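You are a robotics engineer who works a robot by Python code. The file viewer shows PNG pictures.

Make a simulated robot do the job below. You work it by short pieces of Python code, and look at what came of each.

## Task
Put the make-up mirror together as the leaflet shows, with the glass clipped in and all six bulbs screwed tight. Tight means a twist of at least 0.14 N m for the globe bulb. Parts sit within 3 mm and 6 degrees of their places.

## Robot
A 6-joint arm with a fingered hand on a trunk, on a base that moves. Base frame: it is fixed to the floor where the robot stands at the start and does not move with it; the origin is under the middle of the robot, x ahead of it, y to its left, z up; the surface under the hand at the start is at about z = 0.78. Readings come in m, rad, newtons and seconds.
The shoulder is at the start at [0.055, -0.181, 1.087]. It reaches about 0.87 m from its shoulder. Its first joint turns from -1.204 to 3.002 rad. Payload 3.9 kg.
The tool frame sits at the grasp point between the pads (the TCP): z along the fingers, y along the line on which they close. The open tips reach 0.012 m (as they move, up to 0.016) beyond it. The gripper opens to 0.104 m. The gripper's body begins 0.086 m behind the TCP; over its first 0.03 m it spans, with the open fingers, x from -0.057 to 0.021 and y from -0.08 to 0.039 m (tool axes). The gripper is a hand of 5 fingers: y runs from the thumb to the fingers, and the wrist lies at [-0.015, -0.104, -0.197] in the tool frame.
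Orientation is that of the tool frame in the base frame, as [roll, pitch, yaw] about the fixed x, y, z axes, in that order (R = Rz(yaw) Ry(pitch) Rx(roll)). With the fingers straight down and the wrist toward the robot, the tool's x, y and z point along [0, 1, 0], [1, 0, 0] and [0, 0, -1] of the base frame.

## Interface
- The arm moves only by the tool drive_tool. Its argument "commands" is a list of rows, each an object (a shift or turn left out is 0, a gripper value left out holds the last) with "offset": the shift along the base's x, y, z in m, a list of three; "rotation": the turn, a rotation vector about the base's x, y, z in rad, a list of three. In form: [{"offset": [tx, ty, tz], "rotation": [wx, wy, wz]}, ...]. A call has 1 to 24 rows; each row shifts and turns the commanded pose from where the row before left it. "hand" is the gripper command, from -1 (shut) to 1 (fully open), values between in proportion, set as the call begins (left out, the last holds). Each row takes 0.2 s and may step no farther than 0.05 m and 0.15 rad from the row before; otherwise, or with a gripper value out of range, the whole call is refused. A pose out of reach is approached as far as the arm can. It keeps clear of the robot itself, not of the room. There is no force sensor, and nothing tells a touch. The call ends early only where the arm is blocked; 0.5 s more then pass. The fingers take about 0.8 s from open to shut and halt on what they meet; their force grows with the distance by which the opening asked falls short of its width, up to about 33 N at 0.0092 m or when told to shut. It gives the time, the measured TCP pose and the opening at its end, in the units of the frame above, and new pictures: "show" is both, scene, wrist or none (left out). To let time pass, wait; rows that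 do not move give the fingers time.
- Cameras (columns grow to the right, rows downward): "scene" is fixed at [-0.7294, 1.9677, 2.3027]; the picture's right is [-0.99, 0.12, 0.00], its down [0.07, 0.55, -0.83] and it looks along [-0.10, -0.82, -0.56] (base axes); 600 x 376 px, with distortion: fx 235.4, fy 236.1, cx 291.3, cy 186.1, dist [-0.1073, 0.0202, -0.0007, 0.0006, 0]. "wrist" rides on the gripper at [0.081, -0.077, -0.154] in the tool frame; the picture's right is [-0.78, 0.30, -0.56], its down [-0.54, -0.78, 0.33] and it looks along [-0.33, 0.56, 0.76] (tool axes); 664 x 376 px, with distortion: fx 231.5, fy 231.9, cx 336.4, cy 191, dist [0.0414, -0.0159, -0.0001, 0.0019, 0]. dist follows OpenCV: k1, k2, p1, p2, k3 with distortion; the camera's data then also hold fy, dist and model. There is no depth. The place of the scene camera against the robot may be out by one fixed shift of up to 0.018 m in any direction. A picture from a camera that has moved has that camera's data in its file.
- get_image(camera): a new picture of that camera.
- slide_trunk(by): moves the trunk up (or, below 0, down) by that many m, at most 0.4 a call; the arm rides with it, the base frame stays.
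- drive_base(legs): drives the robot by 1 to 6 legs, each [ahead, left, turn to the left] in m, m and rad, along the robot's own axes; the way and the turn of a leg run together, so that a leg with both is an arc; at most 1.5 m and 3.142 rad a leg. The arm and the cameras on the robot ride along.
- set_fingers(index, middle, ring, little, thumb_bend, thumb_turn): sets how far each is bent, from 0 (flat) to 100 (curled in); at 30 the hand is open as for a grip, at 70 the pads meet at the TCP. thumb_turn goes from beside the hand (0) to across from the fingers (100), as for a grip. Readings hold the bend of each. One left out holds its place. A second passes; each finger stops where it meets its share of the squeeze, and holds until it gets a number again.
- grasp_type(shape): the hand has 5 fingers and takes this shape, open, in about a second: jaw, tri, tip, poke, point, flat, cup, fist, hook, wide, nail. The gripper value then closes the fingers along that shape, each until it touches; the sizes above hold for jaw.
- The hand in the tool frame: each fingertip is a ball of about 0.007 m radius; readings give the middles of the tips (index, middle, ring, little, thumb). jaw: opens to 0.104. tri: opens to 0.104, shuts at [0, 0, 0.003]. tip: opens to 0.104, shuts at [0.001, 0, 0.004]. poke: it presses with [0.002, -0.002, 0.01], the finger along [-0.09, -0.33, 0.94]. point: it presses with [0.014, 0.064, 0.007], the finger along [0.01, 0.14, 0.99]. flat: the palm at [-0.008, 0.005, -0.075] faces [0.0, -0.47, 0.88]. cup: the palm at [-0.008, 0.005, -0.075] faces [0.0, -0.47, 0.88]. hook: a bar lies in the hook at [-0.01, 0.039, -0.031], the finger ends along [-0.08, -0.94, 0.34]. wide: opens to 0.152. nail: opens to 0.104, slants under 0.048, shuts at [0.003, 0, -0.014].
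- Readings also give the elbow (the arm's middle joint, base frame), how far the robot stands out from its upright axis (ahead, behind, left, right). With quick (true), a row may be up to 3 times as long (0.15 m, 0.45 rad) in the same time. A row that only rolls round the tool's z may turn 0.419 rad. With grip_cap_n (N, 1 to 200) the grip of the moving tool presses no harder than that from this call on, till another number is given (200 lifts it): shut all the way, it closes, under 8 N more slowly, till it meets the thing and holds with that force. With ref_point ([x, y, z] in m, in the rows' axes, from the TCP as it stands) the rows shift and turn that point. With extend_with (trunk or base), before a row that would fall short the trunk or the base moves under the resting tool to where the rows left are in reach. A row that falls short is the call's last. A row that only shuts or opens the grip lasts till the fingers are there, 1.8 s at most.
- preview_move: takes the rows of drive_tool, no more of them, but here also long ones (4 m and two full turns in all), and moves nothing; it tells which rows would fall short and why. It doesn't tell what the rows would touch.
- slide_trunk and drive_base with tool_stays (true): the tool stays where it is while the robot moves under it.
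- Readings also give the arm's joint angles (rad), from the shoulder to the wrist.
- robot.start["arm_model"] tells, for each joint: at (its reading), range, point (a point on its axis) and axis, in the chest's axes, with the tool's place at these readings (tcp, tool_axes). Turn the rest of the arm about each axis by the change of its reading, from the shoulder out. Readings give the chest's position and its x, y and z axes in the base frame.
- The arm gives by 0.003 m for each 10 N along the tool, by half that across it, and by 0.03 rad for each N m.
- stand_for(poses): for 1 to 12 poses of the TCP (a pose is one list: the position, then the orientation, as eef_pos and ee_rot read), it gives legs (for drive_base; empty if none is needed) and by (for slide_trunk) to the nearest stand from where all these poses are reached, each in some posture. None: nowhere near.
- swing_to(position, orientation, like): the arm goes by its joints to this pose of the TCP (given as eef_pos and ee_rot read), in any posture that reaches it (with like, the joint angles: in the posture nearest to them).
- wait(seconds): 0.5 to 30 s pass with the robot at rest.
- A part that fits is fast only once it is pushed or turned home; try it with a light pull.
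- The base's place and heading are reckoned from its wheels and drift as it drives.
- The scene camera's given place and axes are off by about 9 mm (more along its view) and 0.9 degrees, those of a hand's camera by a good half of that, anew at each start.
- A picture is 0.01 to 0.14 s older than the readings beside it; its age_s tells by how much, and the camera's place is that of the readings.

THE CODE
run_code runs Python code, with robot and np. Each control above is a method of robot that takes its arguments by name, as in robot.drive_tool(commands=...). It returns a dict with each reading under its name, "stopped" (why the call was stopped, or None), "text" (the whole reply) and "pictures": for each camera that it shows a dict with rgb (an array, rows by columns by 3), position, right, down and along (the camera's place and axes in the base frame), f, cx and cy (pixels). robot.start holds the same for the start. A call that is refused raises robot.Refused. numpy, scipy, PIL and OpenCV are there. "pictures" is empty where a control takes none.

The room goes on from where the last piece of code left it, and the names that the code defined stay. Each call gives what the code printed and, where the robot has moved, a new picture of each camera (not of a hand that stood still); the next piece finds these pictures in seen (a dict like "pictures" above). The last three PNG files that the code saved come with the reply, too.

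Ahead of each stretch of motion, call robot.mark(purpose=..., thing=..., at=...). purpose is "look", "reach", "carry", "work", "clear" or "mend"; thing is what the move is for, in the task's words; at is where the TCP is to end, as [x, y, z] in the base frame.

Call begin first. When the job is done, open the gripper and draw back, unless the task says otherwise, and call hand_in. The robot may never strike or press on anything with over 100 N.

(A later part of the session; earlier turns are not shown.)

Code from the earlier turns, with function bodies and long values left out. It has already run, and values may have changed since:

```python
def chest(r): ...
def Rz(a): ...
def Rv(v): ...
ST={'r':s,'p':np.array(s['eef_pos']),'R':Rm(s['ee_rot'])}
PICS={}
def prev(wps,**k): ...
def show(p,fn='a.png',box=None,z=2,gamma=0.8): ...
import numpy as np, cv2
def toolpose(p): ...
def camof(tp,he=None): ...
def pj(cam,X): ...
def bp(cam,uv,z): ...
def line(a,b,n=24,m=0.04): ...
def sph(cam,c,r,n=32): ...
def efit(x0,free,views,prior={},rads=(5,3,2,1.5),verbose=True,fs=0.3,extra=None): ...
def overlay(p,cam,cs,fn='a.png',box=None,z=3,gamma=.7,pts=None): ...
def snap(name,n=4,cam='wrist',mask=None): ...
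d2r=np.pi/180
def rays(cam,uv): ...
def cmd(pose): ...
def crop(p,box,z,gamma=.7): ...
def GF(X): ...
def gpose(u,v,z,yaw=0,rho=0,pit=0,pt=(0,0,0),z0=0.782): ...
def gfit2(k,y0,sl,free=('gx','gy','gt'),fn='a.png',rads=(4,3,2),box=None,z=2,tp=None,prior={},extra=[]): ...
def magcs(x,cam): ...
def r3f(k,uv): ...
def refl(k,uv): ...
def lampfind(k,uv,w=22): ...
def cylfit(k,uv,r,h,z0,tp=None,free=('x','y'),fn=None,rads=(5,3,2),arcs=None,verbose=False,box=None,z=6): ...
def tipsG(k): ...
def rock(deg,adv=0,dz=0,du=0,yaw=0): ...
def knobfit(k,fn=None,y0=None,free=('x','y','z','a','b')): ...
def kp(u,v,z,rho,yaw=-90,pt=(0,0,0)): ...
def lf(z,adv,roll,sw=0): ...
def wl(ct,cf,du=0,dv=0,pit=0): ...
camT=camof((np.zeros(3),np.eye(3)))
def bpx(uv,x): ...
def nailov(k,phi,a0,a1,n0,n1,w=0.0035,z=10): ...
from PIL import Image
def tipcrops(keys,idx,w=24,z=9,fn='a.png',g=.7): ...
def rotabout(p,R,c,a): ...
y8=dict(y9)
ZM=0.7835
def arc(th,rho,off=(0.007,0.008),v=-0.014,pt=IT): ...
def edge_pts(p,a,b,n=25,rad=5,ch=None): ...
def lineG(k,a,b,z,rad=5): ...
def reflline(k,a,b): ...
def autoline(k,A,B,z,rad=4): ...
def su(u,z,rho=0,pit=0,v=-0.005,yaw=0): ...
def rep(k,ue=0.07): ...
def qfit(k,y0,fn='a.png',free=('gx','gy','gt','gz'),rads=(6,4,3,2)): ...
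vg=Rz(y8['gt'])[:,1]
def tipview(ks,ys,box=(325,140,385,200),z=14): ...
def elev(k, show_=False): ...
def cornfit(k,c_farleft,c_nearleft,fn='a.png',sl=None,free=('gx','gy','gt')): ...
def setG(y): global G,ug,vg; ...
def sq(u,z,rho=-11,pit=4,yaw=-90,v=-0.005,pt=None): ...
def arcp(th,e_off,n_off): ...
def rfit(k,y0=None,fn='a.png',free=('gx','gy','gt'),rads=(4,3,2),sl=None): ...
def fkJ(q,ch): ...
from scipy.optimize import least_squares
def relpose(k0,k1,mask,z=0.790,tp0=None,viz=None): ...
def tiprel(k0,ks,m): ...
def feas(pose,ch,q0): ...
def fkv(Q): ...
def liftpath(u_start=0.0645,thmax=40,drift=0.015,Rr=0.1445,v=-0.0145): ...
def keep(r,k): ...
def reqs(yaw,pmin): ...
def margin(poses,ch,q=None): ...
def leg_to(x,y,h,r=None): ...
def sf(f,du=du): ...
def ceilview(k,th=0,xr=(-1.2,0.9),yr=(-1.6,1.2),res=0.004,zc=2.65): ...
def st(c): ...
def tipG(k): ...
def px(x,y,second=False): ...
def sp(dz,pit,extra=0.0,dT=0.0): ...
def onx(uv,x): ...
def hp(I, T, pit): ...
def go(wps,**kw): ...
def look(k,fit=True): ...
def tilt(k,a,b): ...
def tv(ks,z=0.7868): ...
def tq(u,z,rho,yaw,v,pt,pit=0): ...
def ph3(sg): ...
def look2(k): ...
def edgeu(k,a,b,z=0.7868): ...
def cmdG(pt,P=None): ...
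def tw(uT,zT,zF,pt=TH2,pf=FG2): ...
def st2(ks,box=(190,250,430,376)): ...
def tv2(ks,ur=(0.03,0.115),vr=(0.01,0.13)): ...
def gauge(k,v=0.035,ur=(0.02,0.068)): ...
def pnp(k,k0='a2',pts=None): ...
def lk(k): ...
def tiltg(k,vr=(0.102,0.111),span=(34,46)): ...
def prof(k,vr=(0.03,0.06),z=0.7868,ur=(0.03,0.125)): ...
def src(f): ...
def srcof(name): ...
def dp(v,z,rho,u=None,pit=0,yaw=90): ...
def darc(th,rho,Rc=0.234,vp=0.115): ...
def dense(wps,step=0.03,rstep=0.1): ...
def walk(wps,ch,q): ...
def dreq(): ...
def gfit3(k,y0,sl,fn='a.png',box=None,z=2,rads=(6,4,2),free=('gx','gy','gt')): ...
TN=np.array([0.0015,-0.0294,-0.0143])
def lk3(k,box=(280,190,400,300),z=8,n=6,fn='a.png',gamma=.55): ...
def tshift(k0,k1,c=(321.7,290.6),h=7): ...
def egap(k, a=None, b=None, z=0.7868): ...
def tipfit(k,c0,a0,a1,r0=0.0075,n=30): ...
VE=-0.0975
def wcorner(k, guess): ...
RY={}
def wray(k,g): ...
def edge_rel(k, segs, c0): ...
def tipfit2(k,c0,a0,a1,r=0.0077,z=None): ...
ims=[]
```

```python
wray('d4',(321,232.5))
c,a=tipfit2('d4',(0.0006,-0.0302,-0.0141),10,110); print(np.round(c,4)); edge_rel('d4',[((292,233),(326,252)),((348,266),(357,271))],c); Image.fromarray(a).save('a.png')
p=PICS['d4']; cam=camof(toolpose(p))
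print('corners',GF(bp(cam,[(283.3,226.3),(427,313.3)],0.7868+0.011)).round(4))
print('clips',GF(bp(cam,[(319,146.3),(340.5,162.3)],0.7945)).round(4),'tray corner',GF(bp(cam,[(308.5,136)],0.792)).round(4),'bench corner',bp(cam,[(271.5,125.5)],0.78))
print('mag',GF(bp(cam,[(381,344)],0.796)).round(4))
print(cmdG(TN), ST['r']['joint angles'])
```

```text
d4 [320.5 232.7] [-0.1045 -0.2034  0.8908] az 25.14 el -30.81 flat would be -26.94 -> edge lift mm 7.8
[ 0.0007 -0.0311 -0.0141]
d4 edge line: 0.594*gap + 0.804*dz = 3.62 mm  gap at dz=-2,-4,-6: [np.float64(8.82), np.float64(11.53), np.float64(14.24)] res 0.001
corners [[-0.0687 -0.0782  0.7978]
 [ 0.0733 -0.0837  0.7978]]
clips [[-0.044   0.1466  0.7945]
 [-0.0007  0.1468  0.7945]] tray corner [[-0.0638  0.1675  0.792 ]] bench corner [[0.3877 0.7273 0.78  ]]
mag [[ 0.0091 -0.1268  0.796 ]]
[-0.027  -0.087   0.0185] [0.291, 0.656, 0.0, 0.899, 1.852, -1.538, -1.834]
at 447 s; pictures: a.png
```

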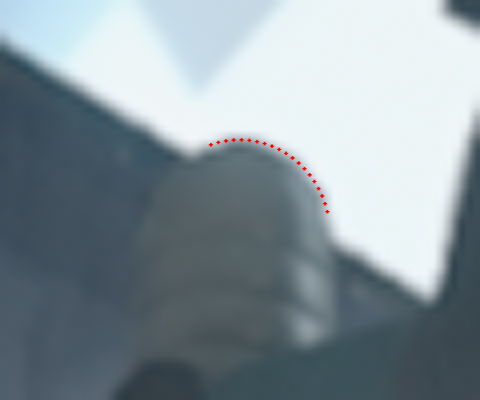

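```python
VP=0.1495; UD=-0.027
c0=cmdG(TN); R0c=np.hypot(VP-c0[1],c0[2]); print(R0c,np.degrees(np.arctan2(c0[2],VP-c0[1])))
def da(th,rho,dr=0,u=None): return dp(VP-(R0c+dr)*np.cos(th*d2r),(R0c+dr)*np.sin(th*d2r),rho,u)
ARC=[da(8,33,-0.0005),da(12,35,-0.001),da(16,36,-0.0013),da(20,38,-0.0016),da(25,39,-0.002),da(30,41,-0.0023),da(35,42,-0.0027),da(40,43,-0.0035),da(45,44,-0.0055),da(50,45,-0.010),da(50,43,-0.022,-0.018)]
m,Q=walk([(ST['p'],ST['R'])]+ARC+[dp(0.03,0.215,20),dp(0.02,0.235,0),dp(0.0,0.29,0)],chest(ST['r']),np.array(ST['r']['joint angles'])); print(m.round(2)); print(Q[::4].round(2))
prev(ARC)
```

```text
0.23722246942479958 4.472802668375618
[0.28 0.32 0.35 0.39 0.41 0.46 0.48 0.52 0.55 0.58 0.61 0.59 0.64 0.69 0.73 0.68 0.61 0.53 0.43 0.31 0.19 0.19 0.19]
[[ 0.32  0.65  0.    0.86  1.83 -1.55 -1.85]
 [ 0.2   0.75  0.    1.13  2.05 -1.5  -1.69]
 [ 0.12  0.82  0.    1.4   2.2  -1.36 -1.53]
 [ 0.15  0.76  0.    1.59  2.01 -1.28 -1.31]
 [ 0.21  0.71  0.    1.88  1.58 -1.39 -0.89]
 [ 0.35  0.52  0.    1.96  1.18 -1.81 -0.73]]
11 every row is in reach
fingertips at the last pose, as now bent (base frame): [[0.493, 0.599, 0.986], [0.507, 0.607, 0.99], [0.523, 0.6, 0.994], [0.534, 0.596, 0.998], [0.496, 0.61, 0.948]]
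at 447 s; pictures: scene, wrist
```

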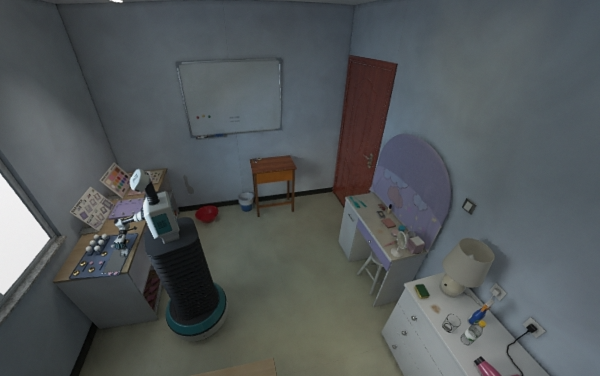

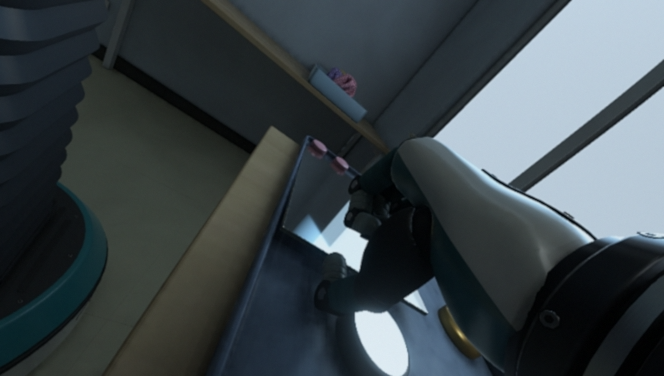

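```python
robot.mark(purpose='work',thing='glass: tip it up on its left edge',at=[float(a) for a in ARC[-1][0]])
go(ARC[:3],step=0.006,rstep=0.03)
lk3('d5',box=(250,140,400,310),z=6)
show(PICS['d5'],'b.png',box=(200,100,480,376),z=4)
```

```text
t 449.6 pos [0.4911, 0.5536, 0.8556] rot [2.511, 0.001, -3.071] gap 0.0247 q [0.188, 0.733, 0.0, 1.126, 2.011, -1.485, -1.705] stopped None
  err mm [-1.5  0.7 -0.2] rad [ 0.002 -0.001  0.003]
d5 7 tcp [0.4897 0.5538 0.8541] err mm [-2.8331  0.9188 -1.7706] rot err [0.0023 0.004  0.0038]
ft [[5.2, -12.2, -48.6], [0.4, -29.9, -13.9]] bend [95.0, 93.0, 95.0, 96.0, 41.0, 100.0] tips [[-32.2, -82.4, 102.6], [-27.6, -76.2, 64.2]]
at 450 s; pictures: scene, wrist, a.png, b.png
```

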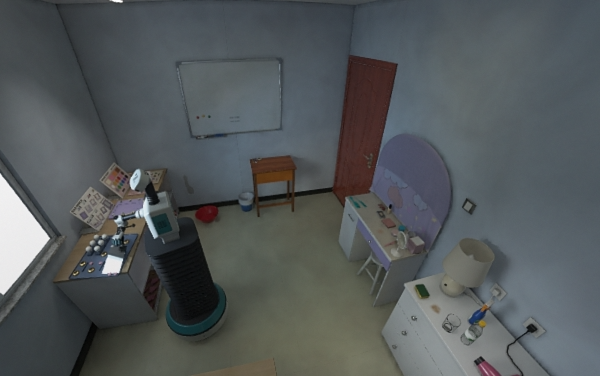

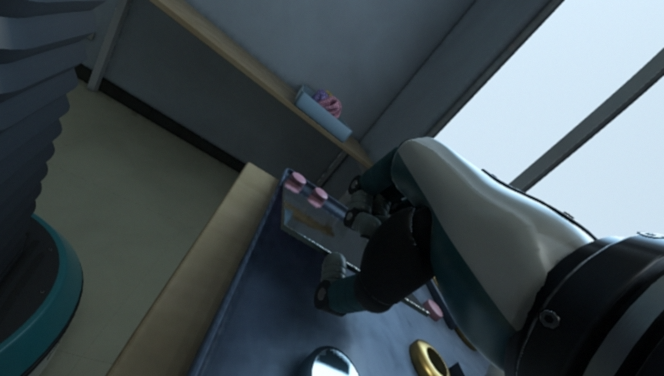

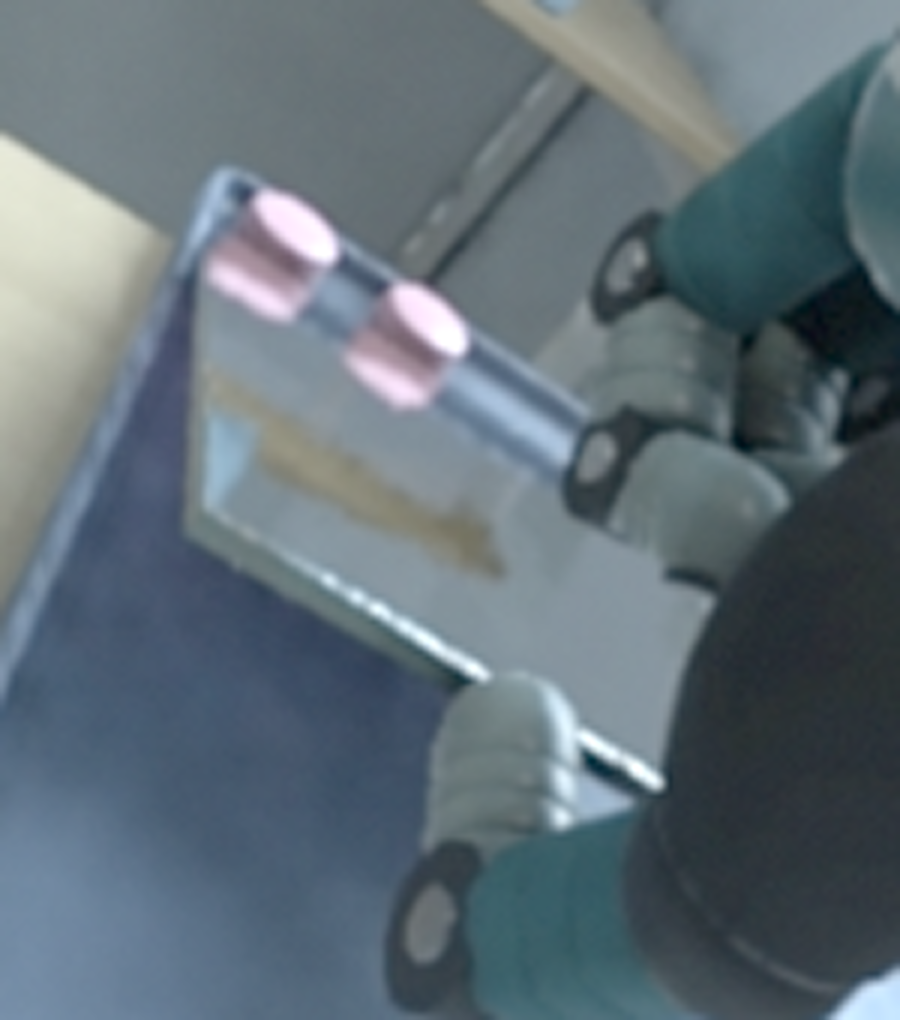

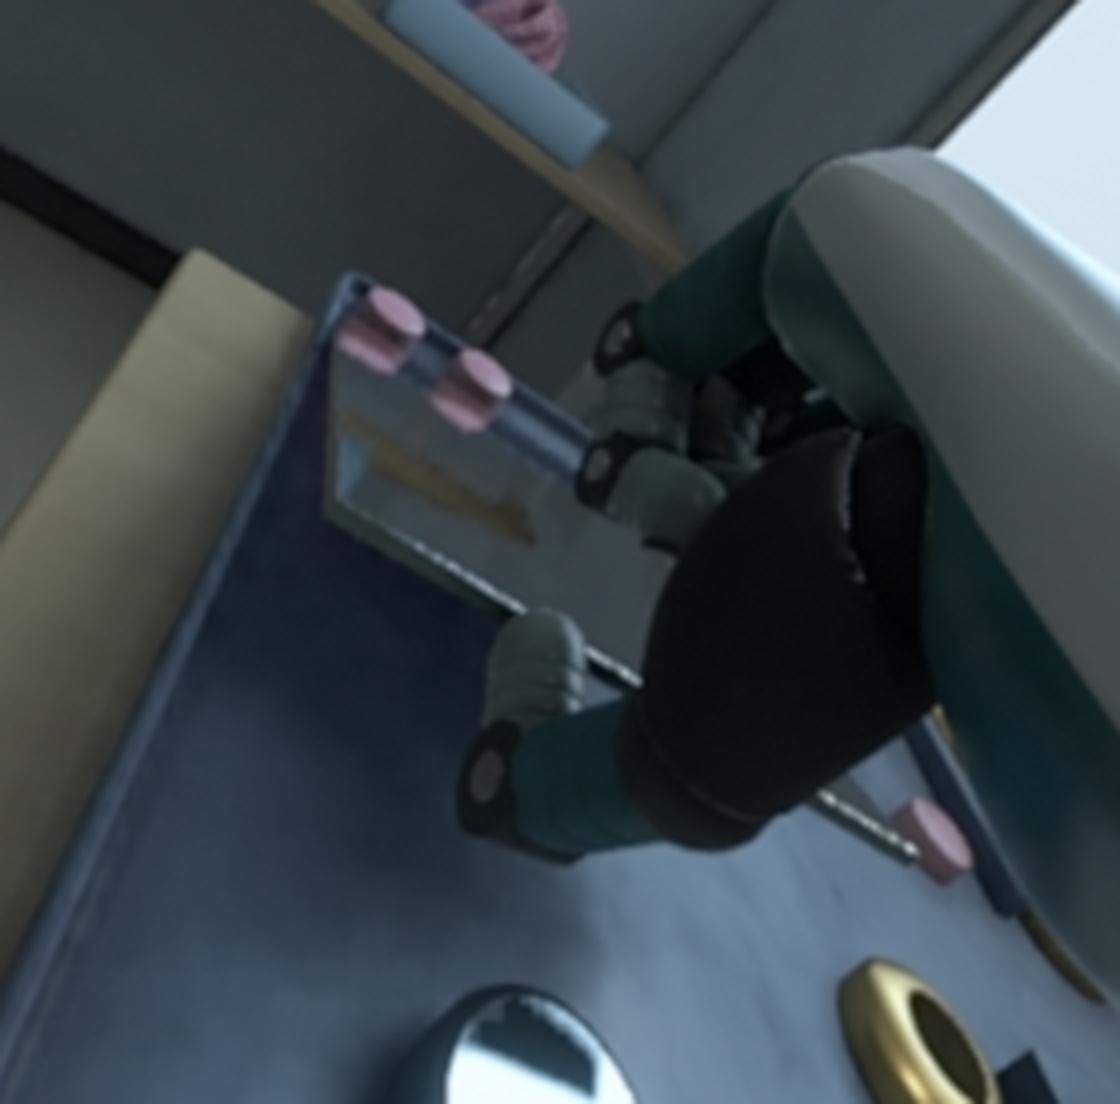

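```python
go(ARC[3:7],step=0.008,rstep=0.03)
lk3('d6',box=(250,170,400,320),z=6)
show(PICS['d6'],'b.png',box=(200,100,480,376),z=4)
```

```text
t 452.5 pos [0.4905, 0.586, 0.9288] rot [2.402, -0.003, -3.071] gap 0.0246 q [0.12, 0.819, 0.0, 1.361, 2.194, -1.384, -1.562] stopped None
  err mm [ 0.2 -0.7  0.1] rad [0.006 0.003 0.003]
d6 7 tcp [0.4889 0.5871 0.9284] err mm [-1.3243  0.4288 -0.2228] rot err [0.0034 0.0071 0.0058]
ft [[5.2, -12.2, -48.6], [0.4, -29.9, -13.9]] bend [95.0, 93.0, 95.0, 96.0, 41.0, 100.0] tips [[-30.5, -52.3, 172.8], [-26.1, -42.0, 135.1]]
at 452 s; pictures: scene, wrist, a.png, b.png
```

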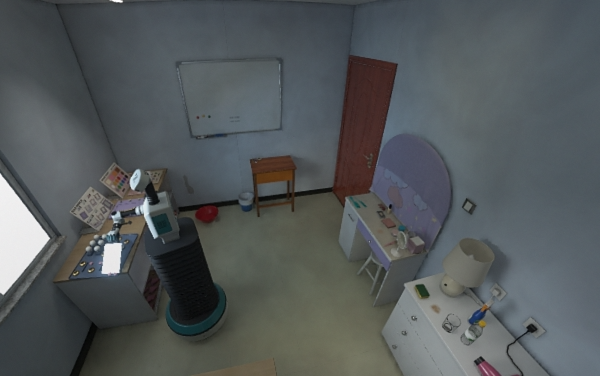

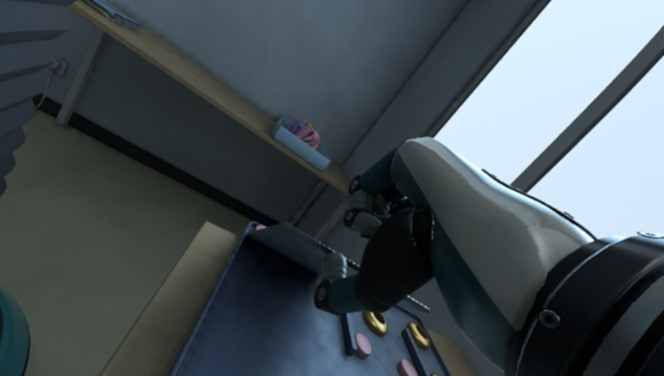

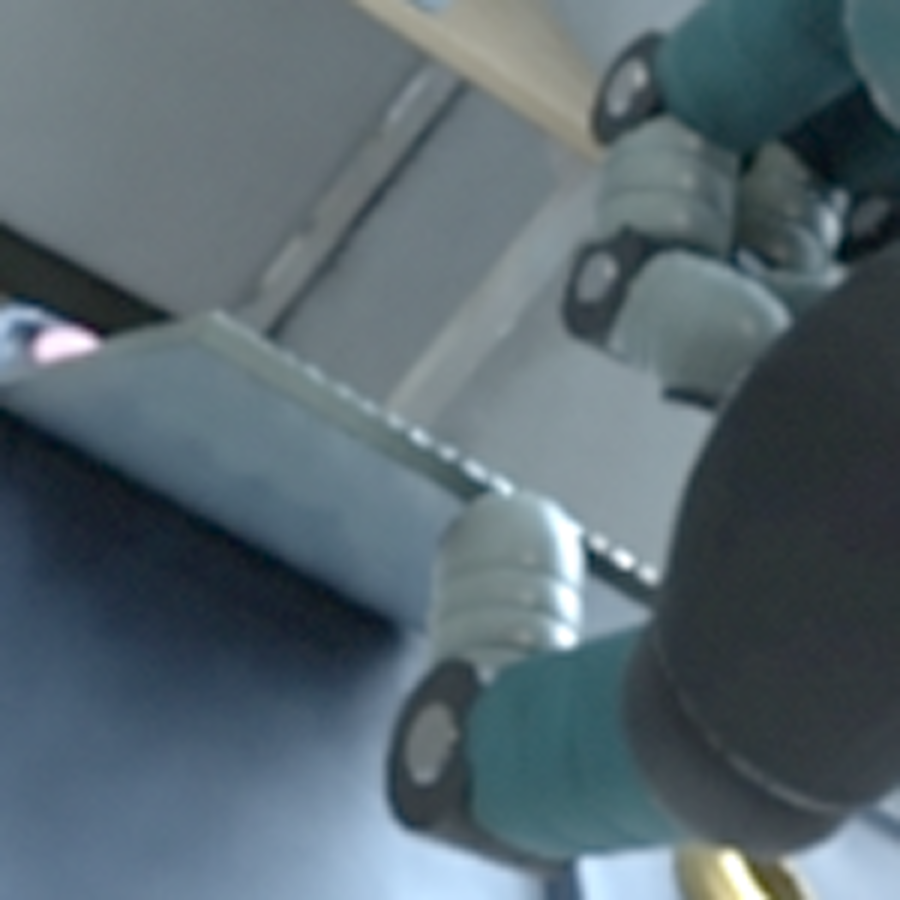

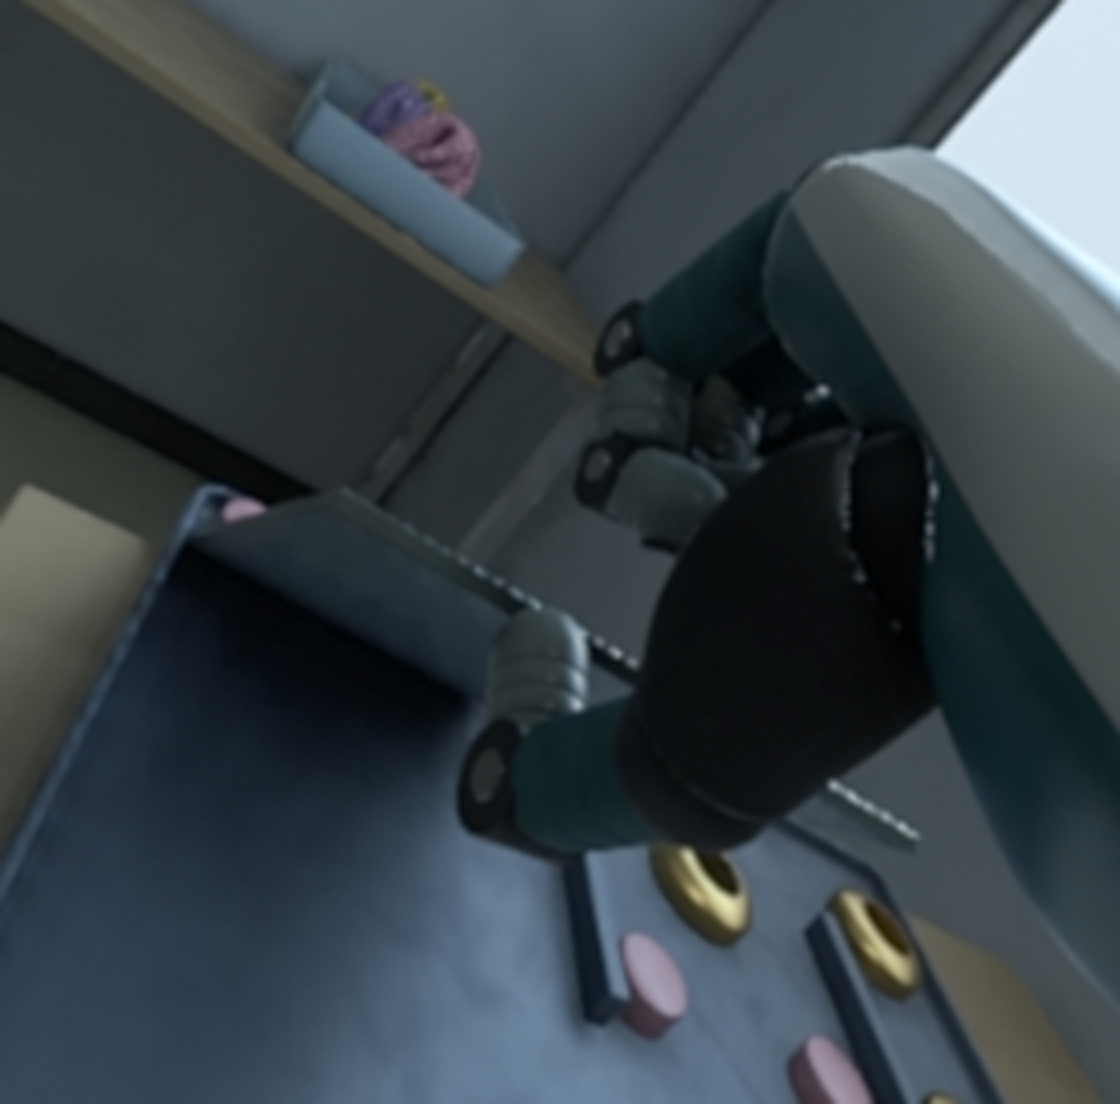

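```python
go(ARC[7:10],step=0.008,rstep=0.03)
lk3('d7',box=(230,180,440,330),z=5)
```

```text
t 454.6 pos [0.4881, 0.6327, 0.969] rot [2.354, 0.002, -3.07] gap 0.0241 q [0.113, 0.808, 0.0, 1.532, 2.203, -1.278, -1.443] stopped None
  err mm [ 0.9  0.6 -0.8] rad [ 0.002 -0.002  0.004]
d7 7 tcp [0.4856 0.6336 0.9684] err mm [-1.5295  1.4503 -1.477 ] rot err [0.0008 0.0021 0.0064]
ft [[5.2, -12.2, -48.6], [0.9, -29.2, -14.7]] bend [95.0, 93.0, 95.0, 96.0, 41.0, 100.0] tips [[-30.8, -7.0, 210.6], [-26.6, 5.0, 174.6]]
at 455 s; pictures: scene, wrist, a.png
```

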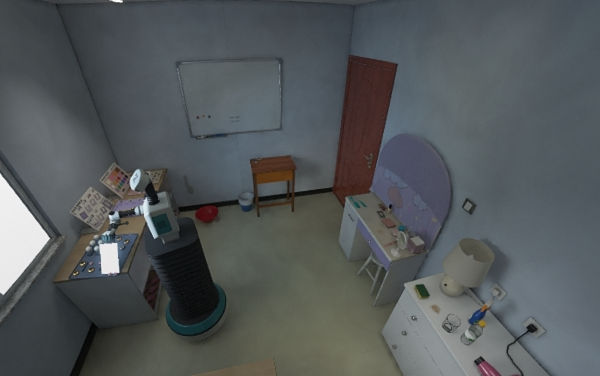

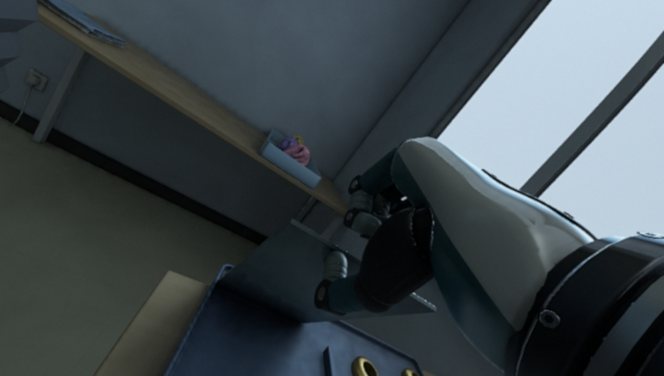

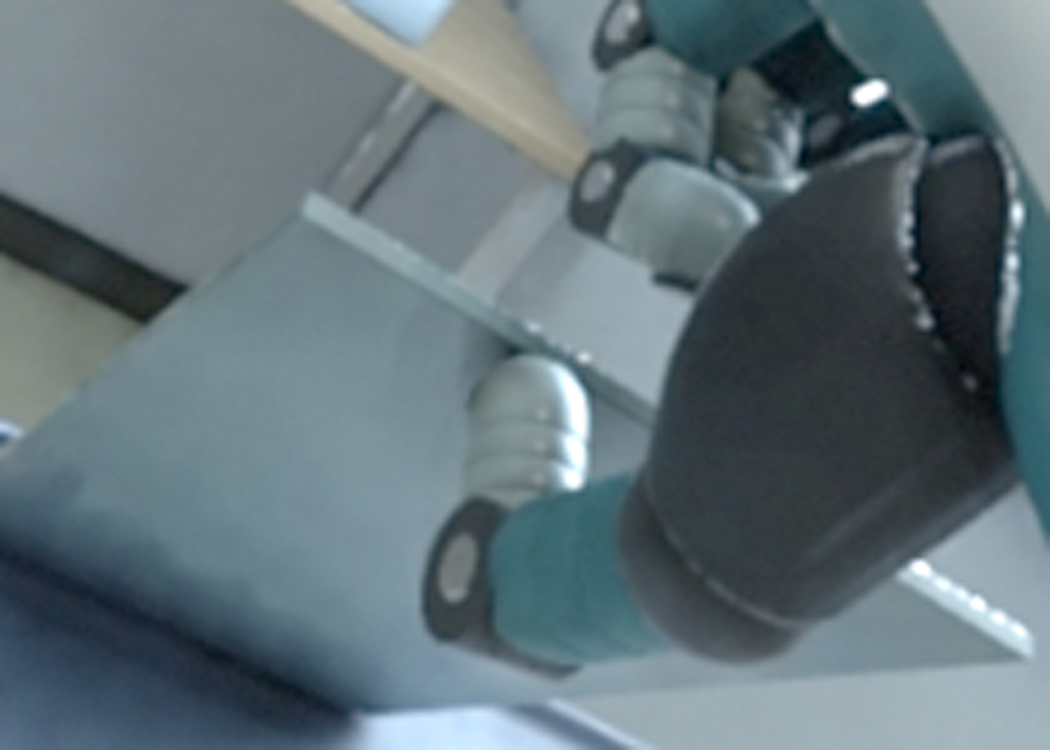

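```python
GW,GL_,GT=0.0699,0.2295,0.0037
def gl_frame(x): return np.array([x['x'],x['y'],x['z']]),Rv(np.array([x['a'],x['b'],x['c']]))
def gl_lines(x,sel):
    # glass in the tool frame: origin at the middle of the held edge on the back face, X across, Y to the front face, Z to the foot
    o,R=gl_frame(x); P=lambda a,b,c:o+R@np.array([a,b,c])
    L=dict(top=(P(GW,0,0),P(-GW,0,0)),topf=(P(GW,GT,0),P(-GW,GT,0)),near=(P(GW,0,0),P(GW,0,GL_)),nearf=(P(GW,GT,0),P(GW,GT,GL_)),far=(P(-GW,0,0),P(-GW,0,GL_)),foot=(P(GW,0,GL_),P(-GW,0,GL_)))
    out=[]
    for nm,f0,f1 in sel:
        a,b=L[nm]; out.append((nm,)+line(a+(b-a)*f0,a+(b-a)*f1,24)+(dict(thr=1.0),))
    return out
def gl_init(pts):
    X=np.array([p[0] for p in pts],float); uv=np.array([p[1] for p in pts],float)
    f=lambda v:np.r_[(pj(camT,v[:3]+X@Rv(v[3:]).T)-uv).ravel(),0.01*v[3:]]
    s=least_squares(f,[-0.028,-0.022,-0.018,0,0,0]); print(s.x.round(4),s.fun.round(1)); return dict(zip('xyzabc',s.x))
def gl_fit(k,x0,sel,fn='a.png',box=(190,170,470,376),z=4,rads=(3,2,1.5),prior={}):
    y=efit(x0,list('xyzabc'),[(PICS[k],lambda x:(camT,gl_lines(x,sel)))],rads=rads,prior=prior)
    if fn: overlay(PICS[k],camT,gl_lines(y,sel),fn,box=box,z=z,gamma=.5)
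    t,R=toolpose(PICS[k]); o,Rg=gl_frame(y)
    print('corners (glass frame, over mat)',[np.round((GF(t+R@(o+Rg@np.array(c)))-[0,0,ZM])*1000,1).tolist() for c in [(GW,0,0),(-GW,0,0),(GW,0,GL_),(-GW,0,GL_)]])
    print('tips in glass coords',[np.round(Rg.T@(np.array(f)-o)*1000,1).tolist() for f in np.array(PICS[k]['r']['fingertips'])[[0,1,4]]])
    return y
show(PICS['d7'],'b.png',box=(190,170,470,376),z=4,gamma=.5)
```

```text
at 455 s; pictures: b.png
```

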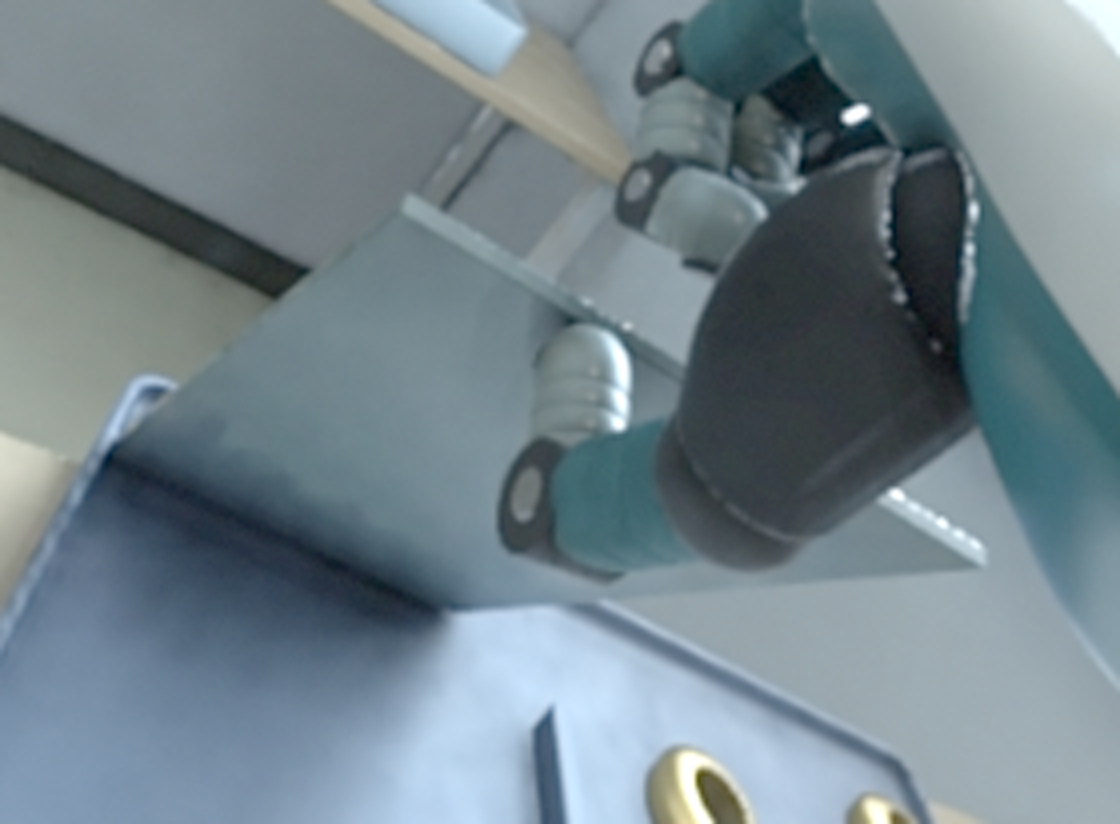

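```python
z4=lambda a,b:(190+a/4-0.5,170+b/4-0.5)
x0=gl_init([((GW,0,0),z4(402,210)),((-GW,0,0),z4(984,567)),((GW,0,GL_),z4(110,455)),((-GW,0,GL_),z4(445,612))])
yg=gl_fit('d7',x0,[('top',0.03,0.22),('top',0.8,0.98),('topf',0.03,0.4),('near',0.05,0.9),('far',0.02,0.95)])
```

```text
[-0.0287 -0.0236 -0.0163  0.1266 -0.0286  0.0334] [ 0.3  0.2 -0.6 -0.  -1.4 -0.9  2.   0.7  0.  -0.   0. ]
n 119 med|r| 0.107 rms 0.519
  x=-25.90(0.37) y=-24.33(0.21) z=-18.27(0.51) a=117.33(3.11) b=-45.91(4.52) c=39.30(2.44)
corners (glass frame, over mat) [[-69.6, 9.8, 180.1], [70.0, 2.3, 180.9], [-60.9, 151.9, 0.1], [78.7, 144.4, 0.9]]
tips in glass coords [[30.0, 7.2, -32.9], [16.5, 16.2, -31.7], [26.7, -5.5, 3.0]]
at 455 s; pictures: a.png
```

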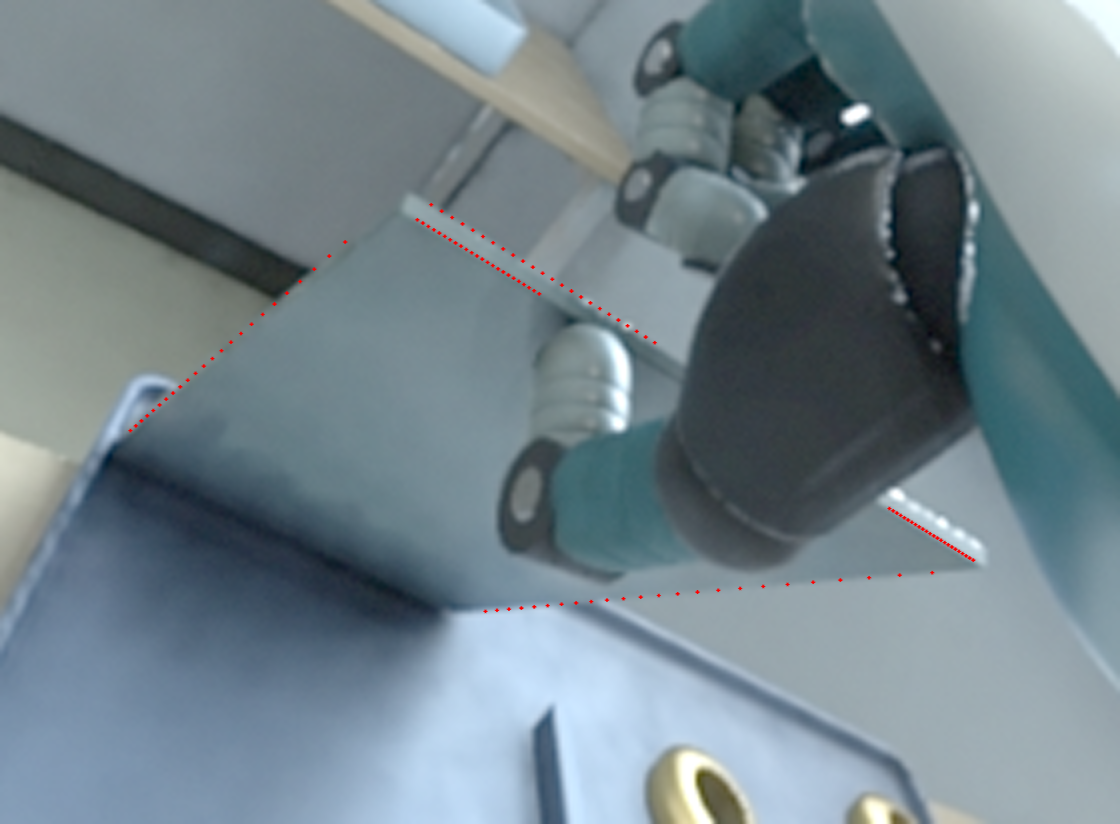

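```python
robot.mark(purpose='reach',thing='glass: pinch its raised edge',at=[float(a) for a in da(50,45,-0.014)[0]])
go([da(50,45,-0.0135,-0.025)],step=0.004)
r=robot.grasp_type(shape='tri'); ST['r']=r; print(r['fingertips'],r['bend'])
snap('d8',n=6); show(PICS['d8'],'b.png',box=(190,170,470,376),z=4,gamma=.5)
```

```text
t 455.3 pos [0.4893, 0.6355, 0.967] rot [2.354, 0.004, -3.07] gap 0.0236 q [0.122, 0.792, 0.0, 1.522, 2.189, -1.285, -1.445] stopped None
  err mm [ 0.3  1.  -0.2] rad [ 0.002 -0.004  0.004]
[[0.0098, 0.0564, 0.003], [-0.0088, 0.0538, 0.0048], [-0.0252, -0.0068, -0.0551], [-0.0352, -0.0077, -0.0621], [0.0004, -0.0601, 0.0007]] [31.0, 34.0, 95.0, 96.0, 29.0, 97.0]
d8 7 tcp [0.4874 0.6347 0.9646] err mm [-1.6121  0.1419 -2.5094] rot err [0.0006 0.0018 0.0062]
at 456 s; pictures: scene, wrist, b.png
```

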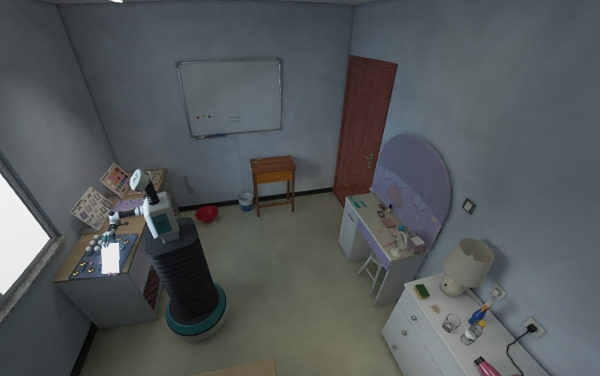

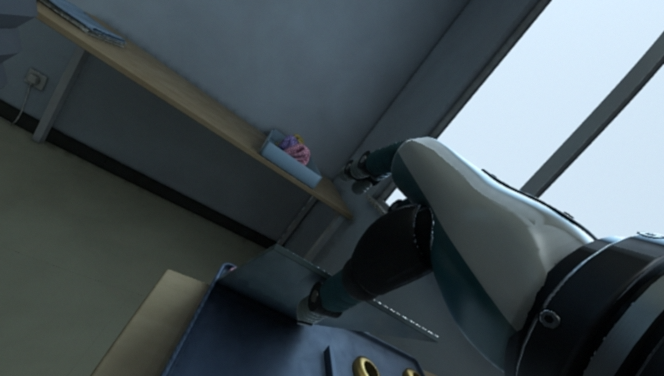

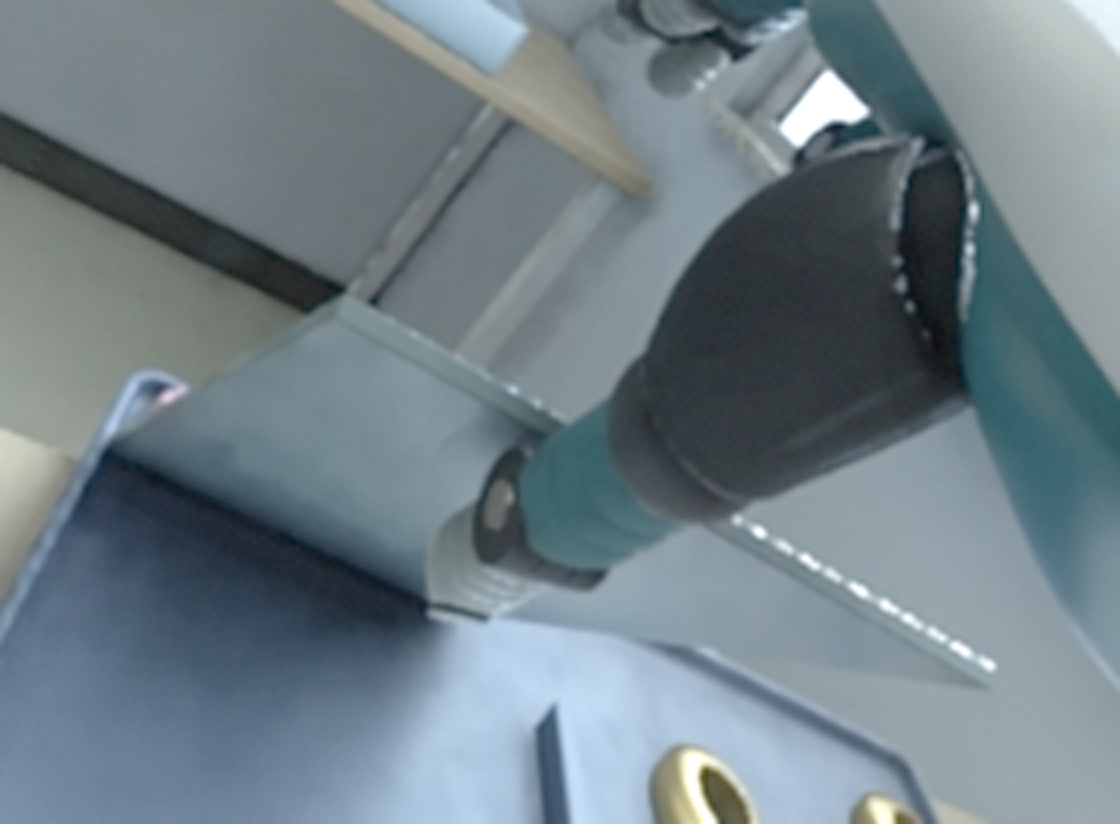

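```python
x0=gl_init([((GW,0,0),z4(338,312)),((-GW,0,0),z4(988,686)),((GW,0,GL_),z4(108,452)),((-GW,0,GL_),z4(445,610))])
yg=gl_fit('d8',x0,[('top',0.03,0.2),('top',0.6,0.98),('topf',0.03,0.25),('near',0.05,0.9),('far',0.02,0.6),('foot',0.05,0.6)])
```

```text
[-0.0256 -0.0442 -0.0206  0.0348 -0.0336  0.0384] [ 0.2  0.3 -0.4 -0.2 -1.4 -1.3  2.   1.1  0.  -0.   0. ]
n 139 med|r| 0.346 rms 0.702
  x=-23.90(0.40) y=-46.44(0.25) z=-26.33(1.06) a=21.90(1.22) b=-36.05(3.28) c=26.20(1.69)
corners (glass frame, over mat) [[-69.7, -11.7, 166.5], [70.0, -17.0, 167.2], [-62.8, 147.0, 0.8], [76.9, 141.7, 1.6]]
tips in glass coords [[37.4, 102.5, 25.8], [18.8, 100.4, 28.3], [24.9, -13.7, 26.4]]
at 456 s; pictures: a.png
```

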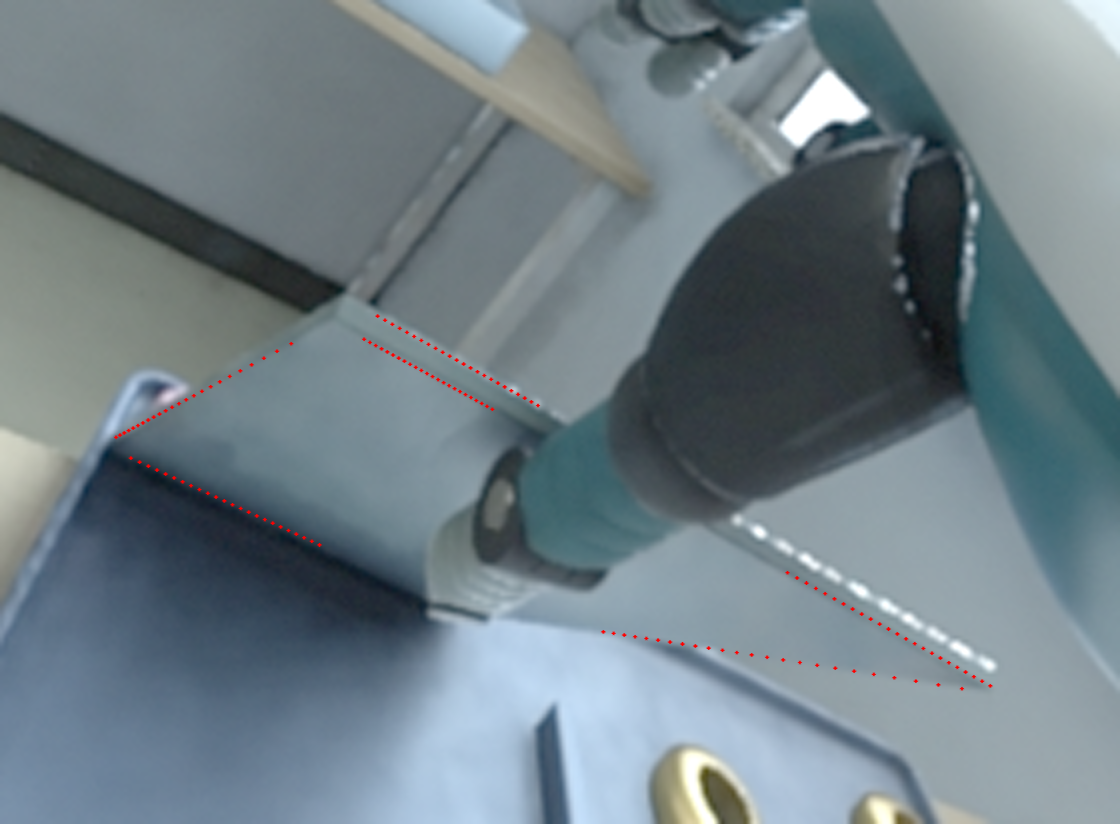

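```python
c=cmdG(np.zeros(3)); print(c)
def gp(u,v,z,rho,yaw=87.5,pit=0): return sq(u,z,rho,pit,yaw,v,np.zeros(3))
P1_=gp(c[0]+0.010,c[1]+0.001,c[2],42); P2_=gp(c[0]+0.022,c[1]+0.001,c[2]-0.0005,34)
go([P1_],step=0.005)
r=go([P2_+(0.004,0.05),(P2_[0],P2_[1])],hand=-1.0,grip_cap_n=200); print(r['fingertips'],r['bend'])
snap('d9',n=6); show(PICS['d9'],'b.png',box=(190,150,470,376),z=4,gamma=.5)
```

```text
[-0.0235  0.0366  0.1821]
t 457.2 pos [0.4983, 0.6358, 0.9664] rot [2.399, -0.001, -3.114] gap 0.1019 q [0.12, 0.798, 0.0, 1.562, 2.128, -1.225, -1.384] stopped None
  err mm [-0.6 -0.4 -0.8] rad [0.01  0.001 0.003]
t 459.4 pos [0.5102, 0.6385, 0.9642] rot [2.544, -0.002, -3.115] gap 0.0805 q [0.164, 0.773, 0.0, 1.625, 1.92, -1.25, -1.23] stopped None
  err mm [-0.7  1.5 -2.5] rad [0.004 0.002 0.002]
[[0.0079, 0.0573, 0.002], [-0.0088, 0.025, 0.0035], [-0.0252, -0.0068, -0.0551], [-0.0352, -0.0077, -0.0621], [-0.0004, -0.0613, 0.0007]] [32.0, 56.0, 95.0, 96.0, 33.0, 97.0]
d9 6 tcp [0.5071 0.6388 0.9642] err mm [-3.7919  1.7747 -2.4753] rot err [0.0033 0.0064 0.0009]
at 462 s; pictures: scene, wrist, b.png
```

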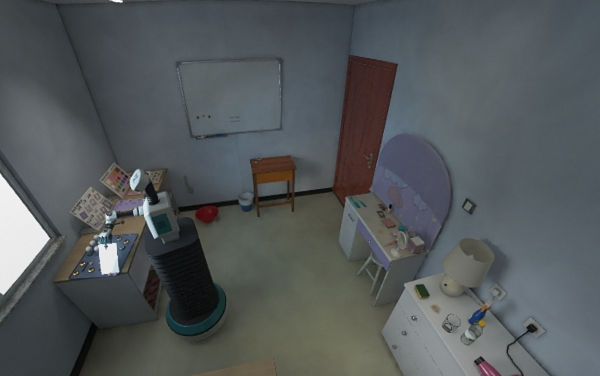

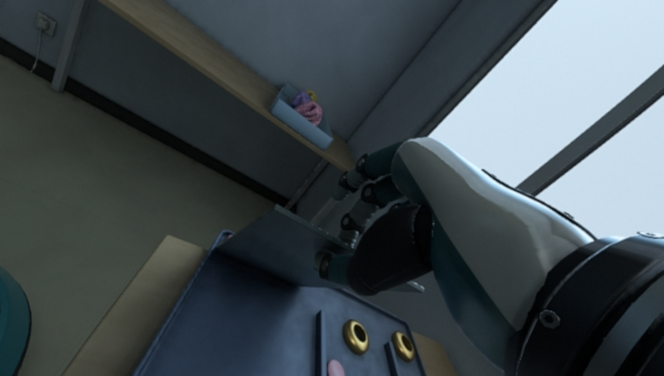

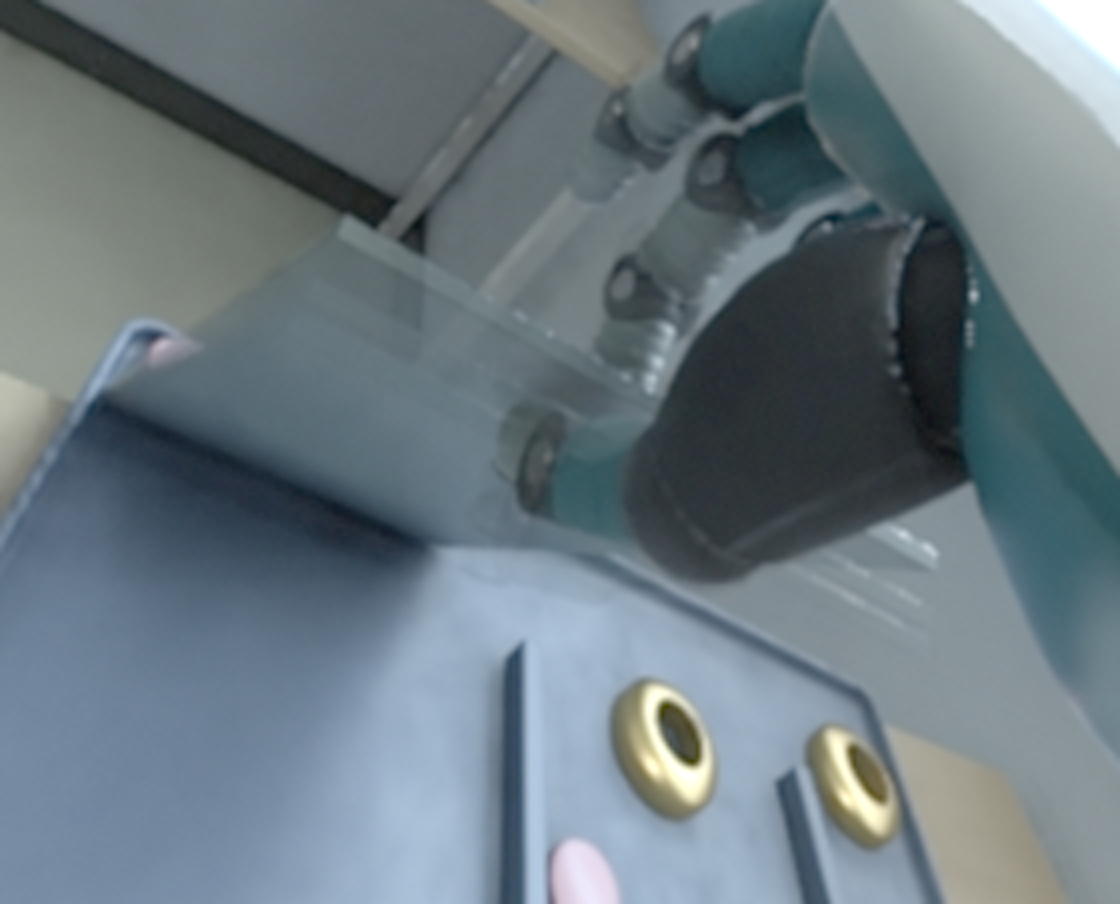

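```python
r=robot.get_image(camera='wrist'); print([k for k in r.keys()]); print(r['text'][:900])
snap('d9',n=5); show(PICS['d9'],'b.png',box=(190,120,470,376),z=4,gamma=.5)
```

```text
['stopped', 'text', 'taken', 'pictures']
taken
d9 6 tcp [0.5071 0.6388 0.9642] err mm [-3.7919  1.7747 -2.4753] rot err [0.0033 0.0064 0.0009]
at 462 s; pictures: b.png
```

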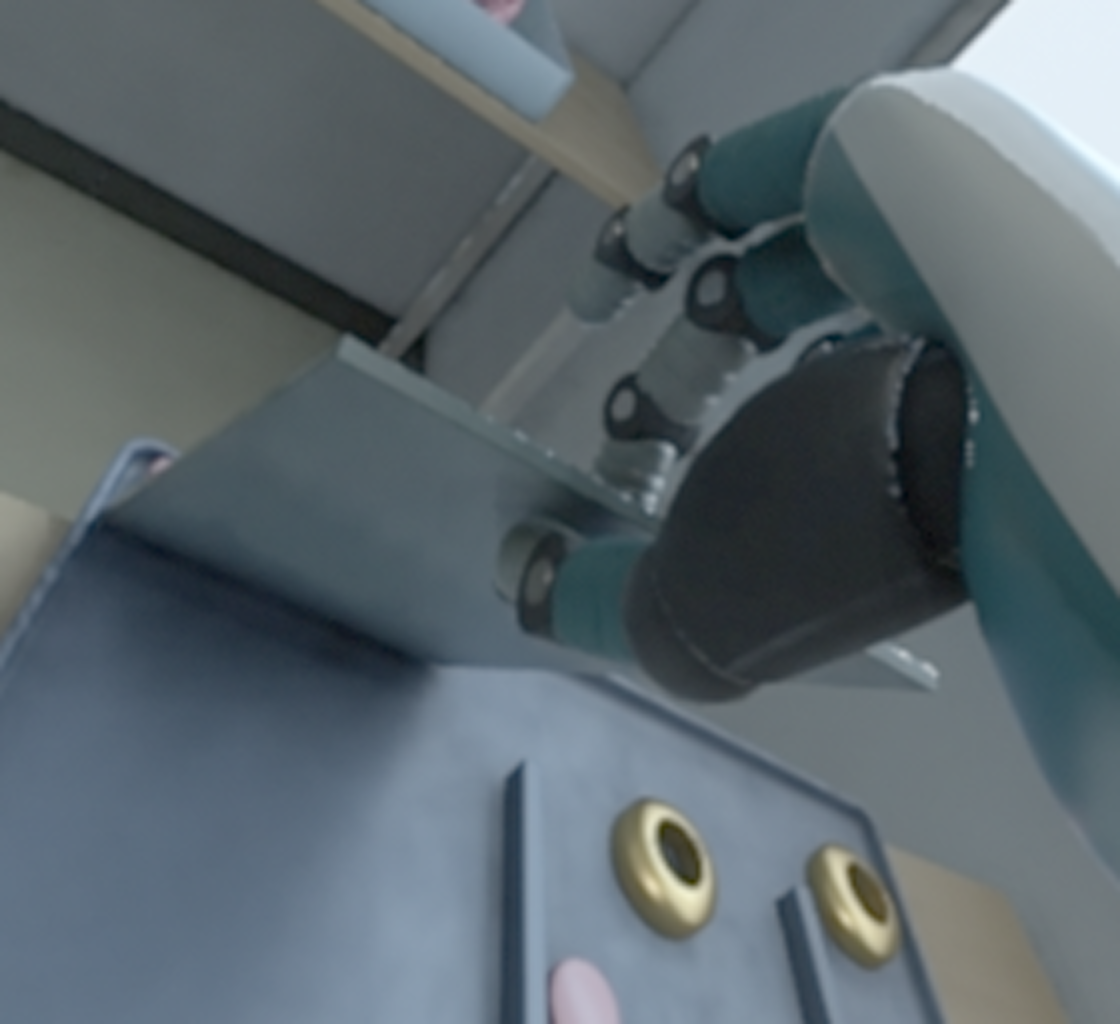

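```python
r=robot.wait(seconds=1.0); ST['r']=r; print(r['finger_gap'],r['fingertips'],r['bend'])
snap('d10',n=4); show(PICS['d10'],'b.png',box=(190,120,470,376),z=4,gamma=.5)
```

```text
0.0131 [[0.0071, 0.011, 0.0003], [-0.0094, -0.0061, 0.0009], [-0.0253, -0.0053, -0.0626], [-0.0364, -0.0076, -0.0681], [0.0009, -0.0181, 0.0017]] [70.0, 74.0, 100.0, 100.0, 58.0, 100.0]
d10 5 tcp [0.5069 0.6389 0.9645] err mm [-3.9534  1.9295 -2.158 ] rot err [0.0039 0.0034 0.0036]
at 463 s; pictures: scene, wrist, b.png
```

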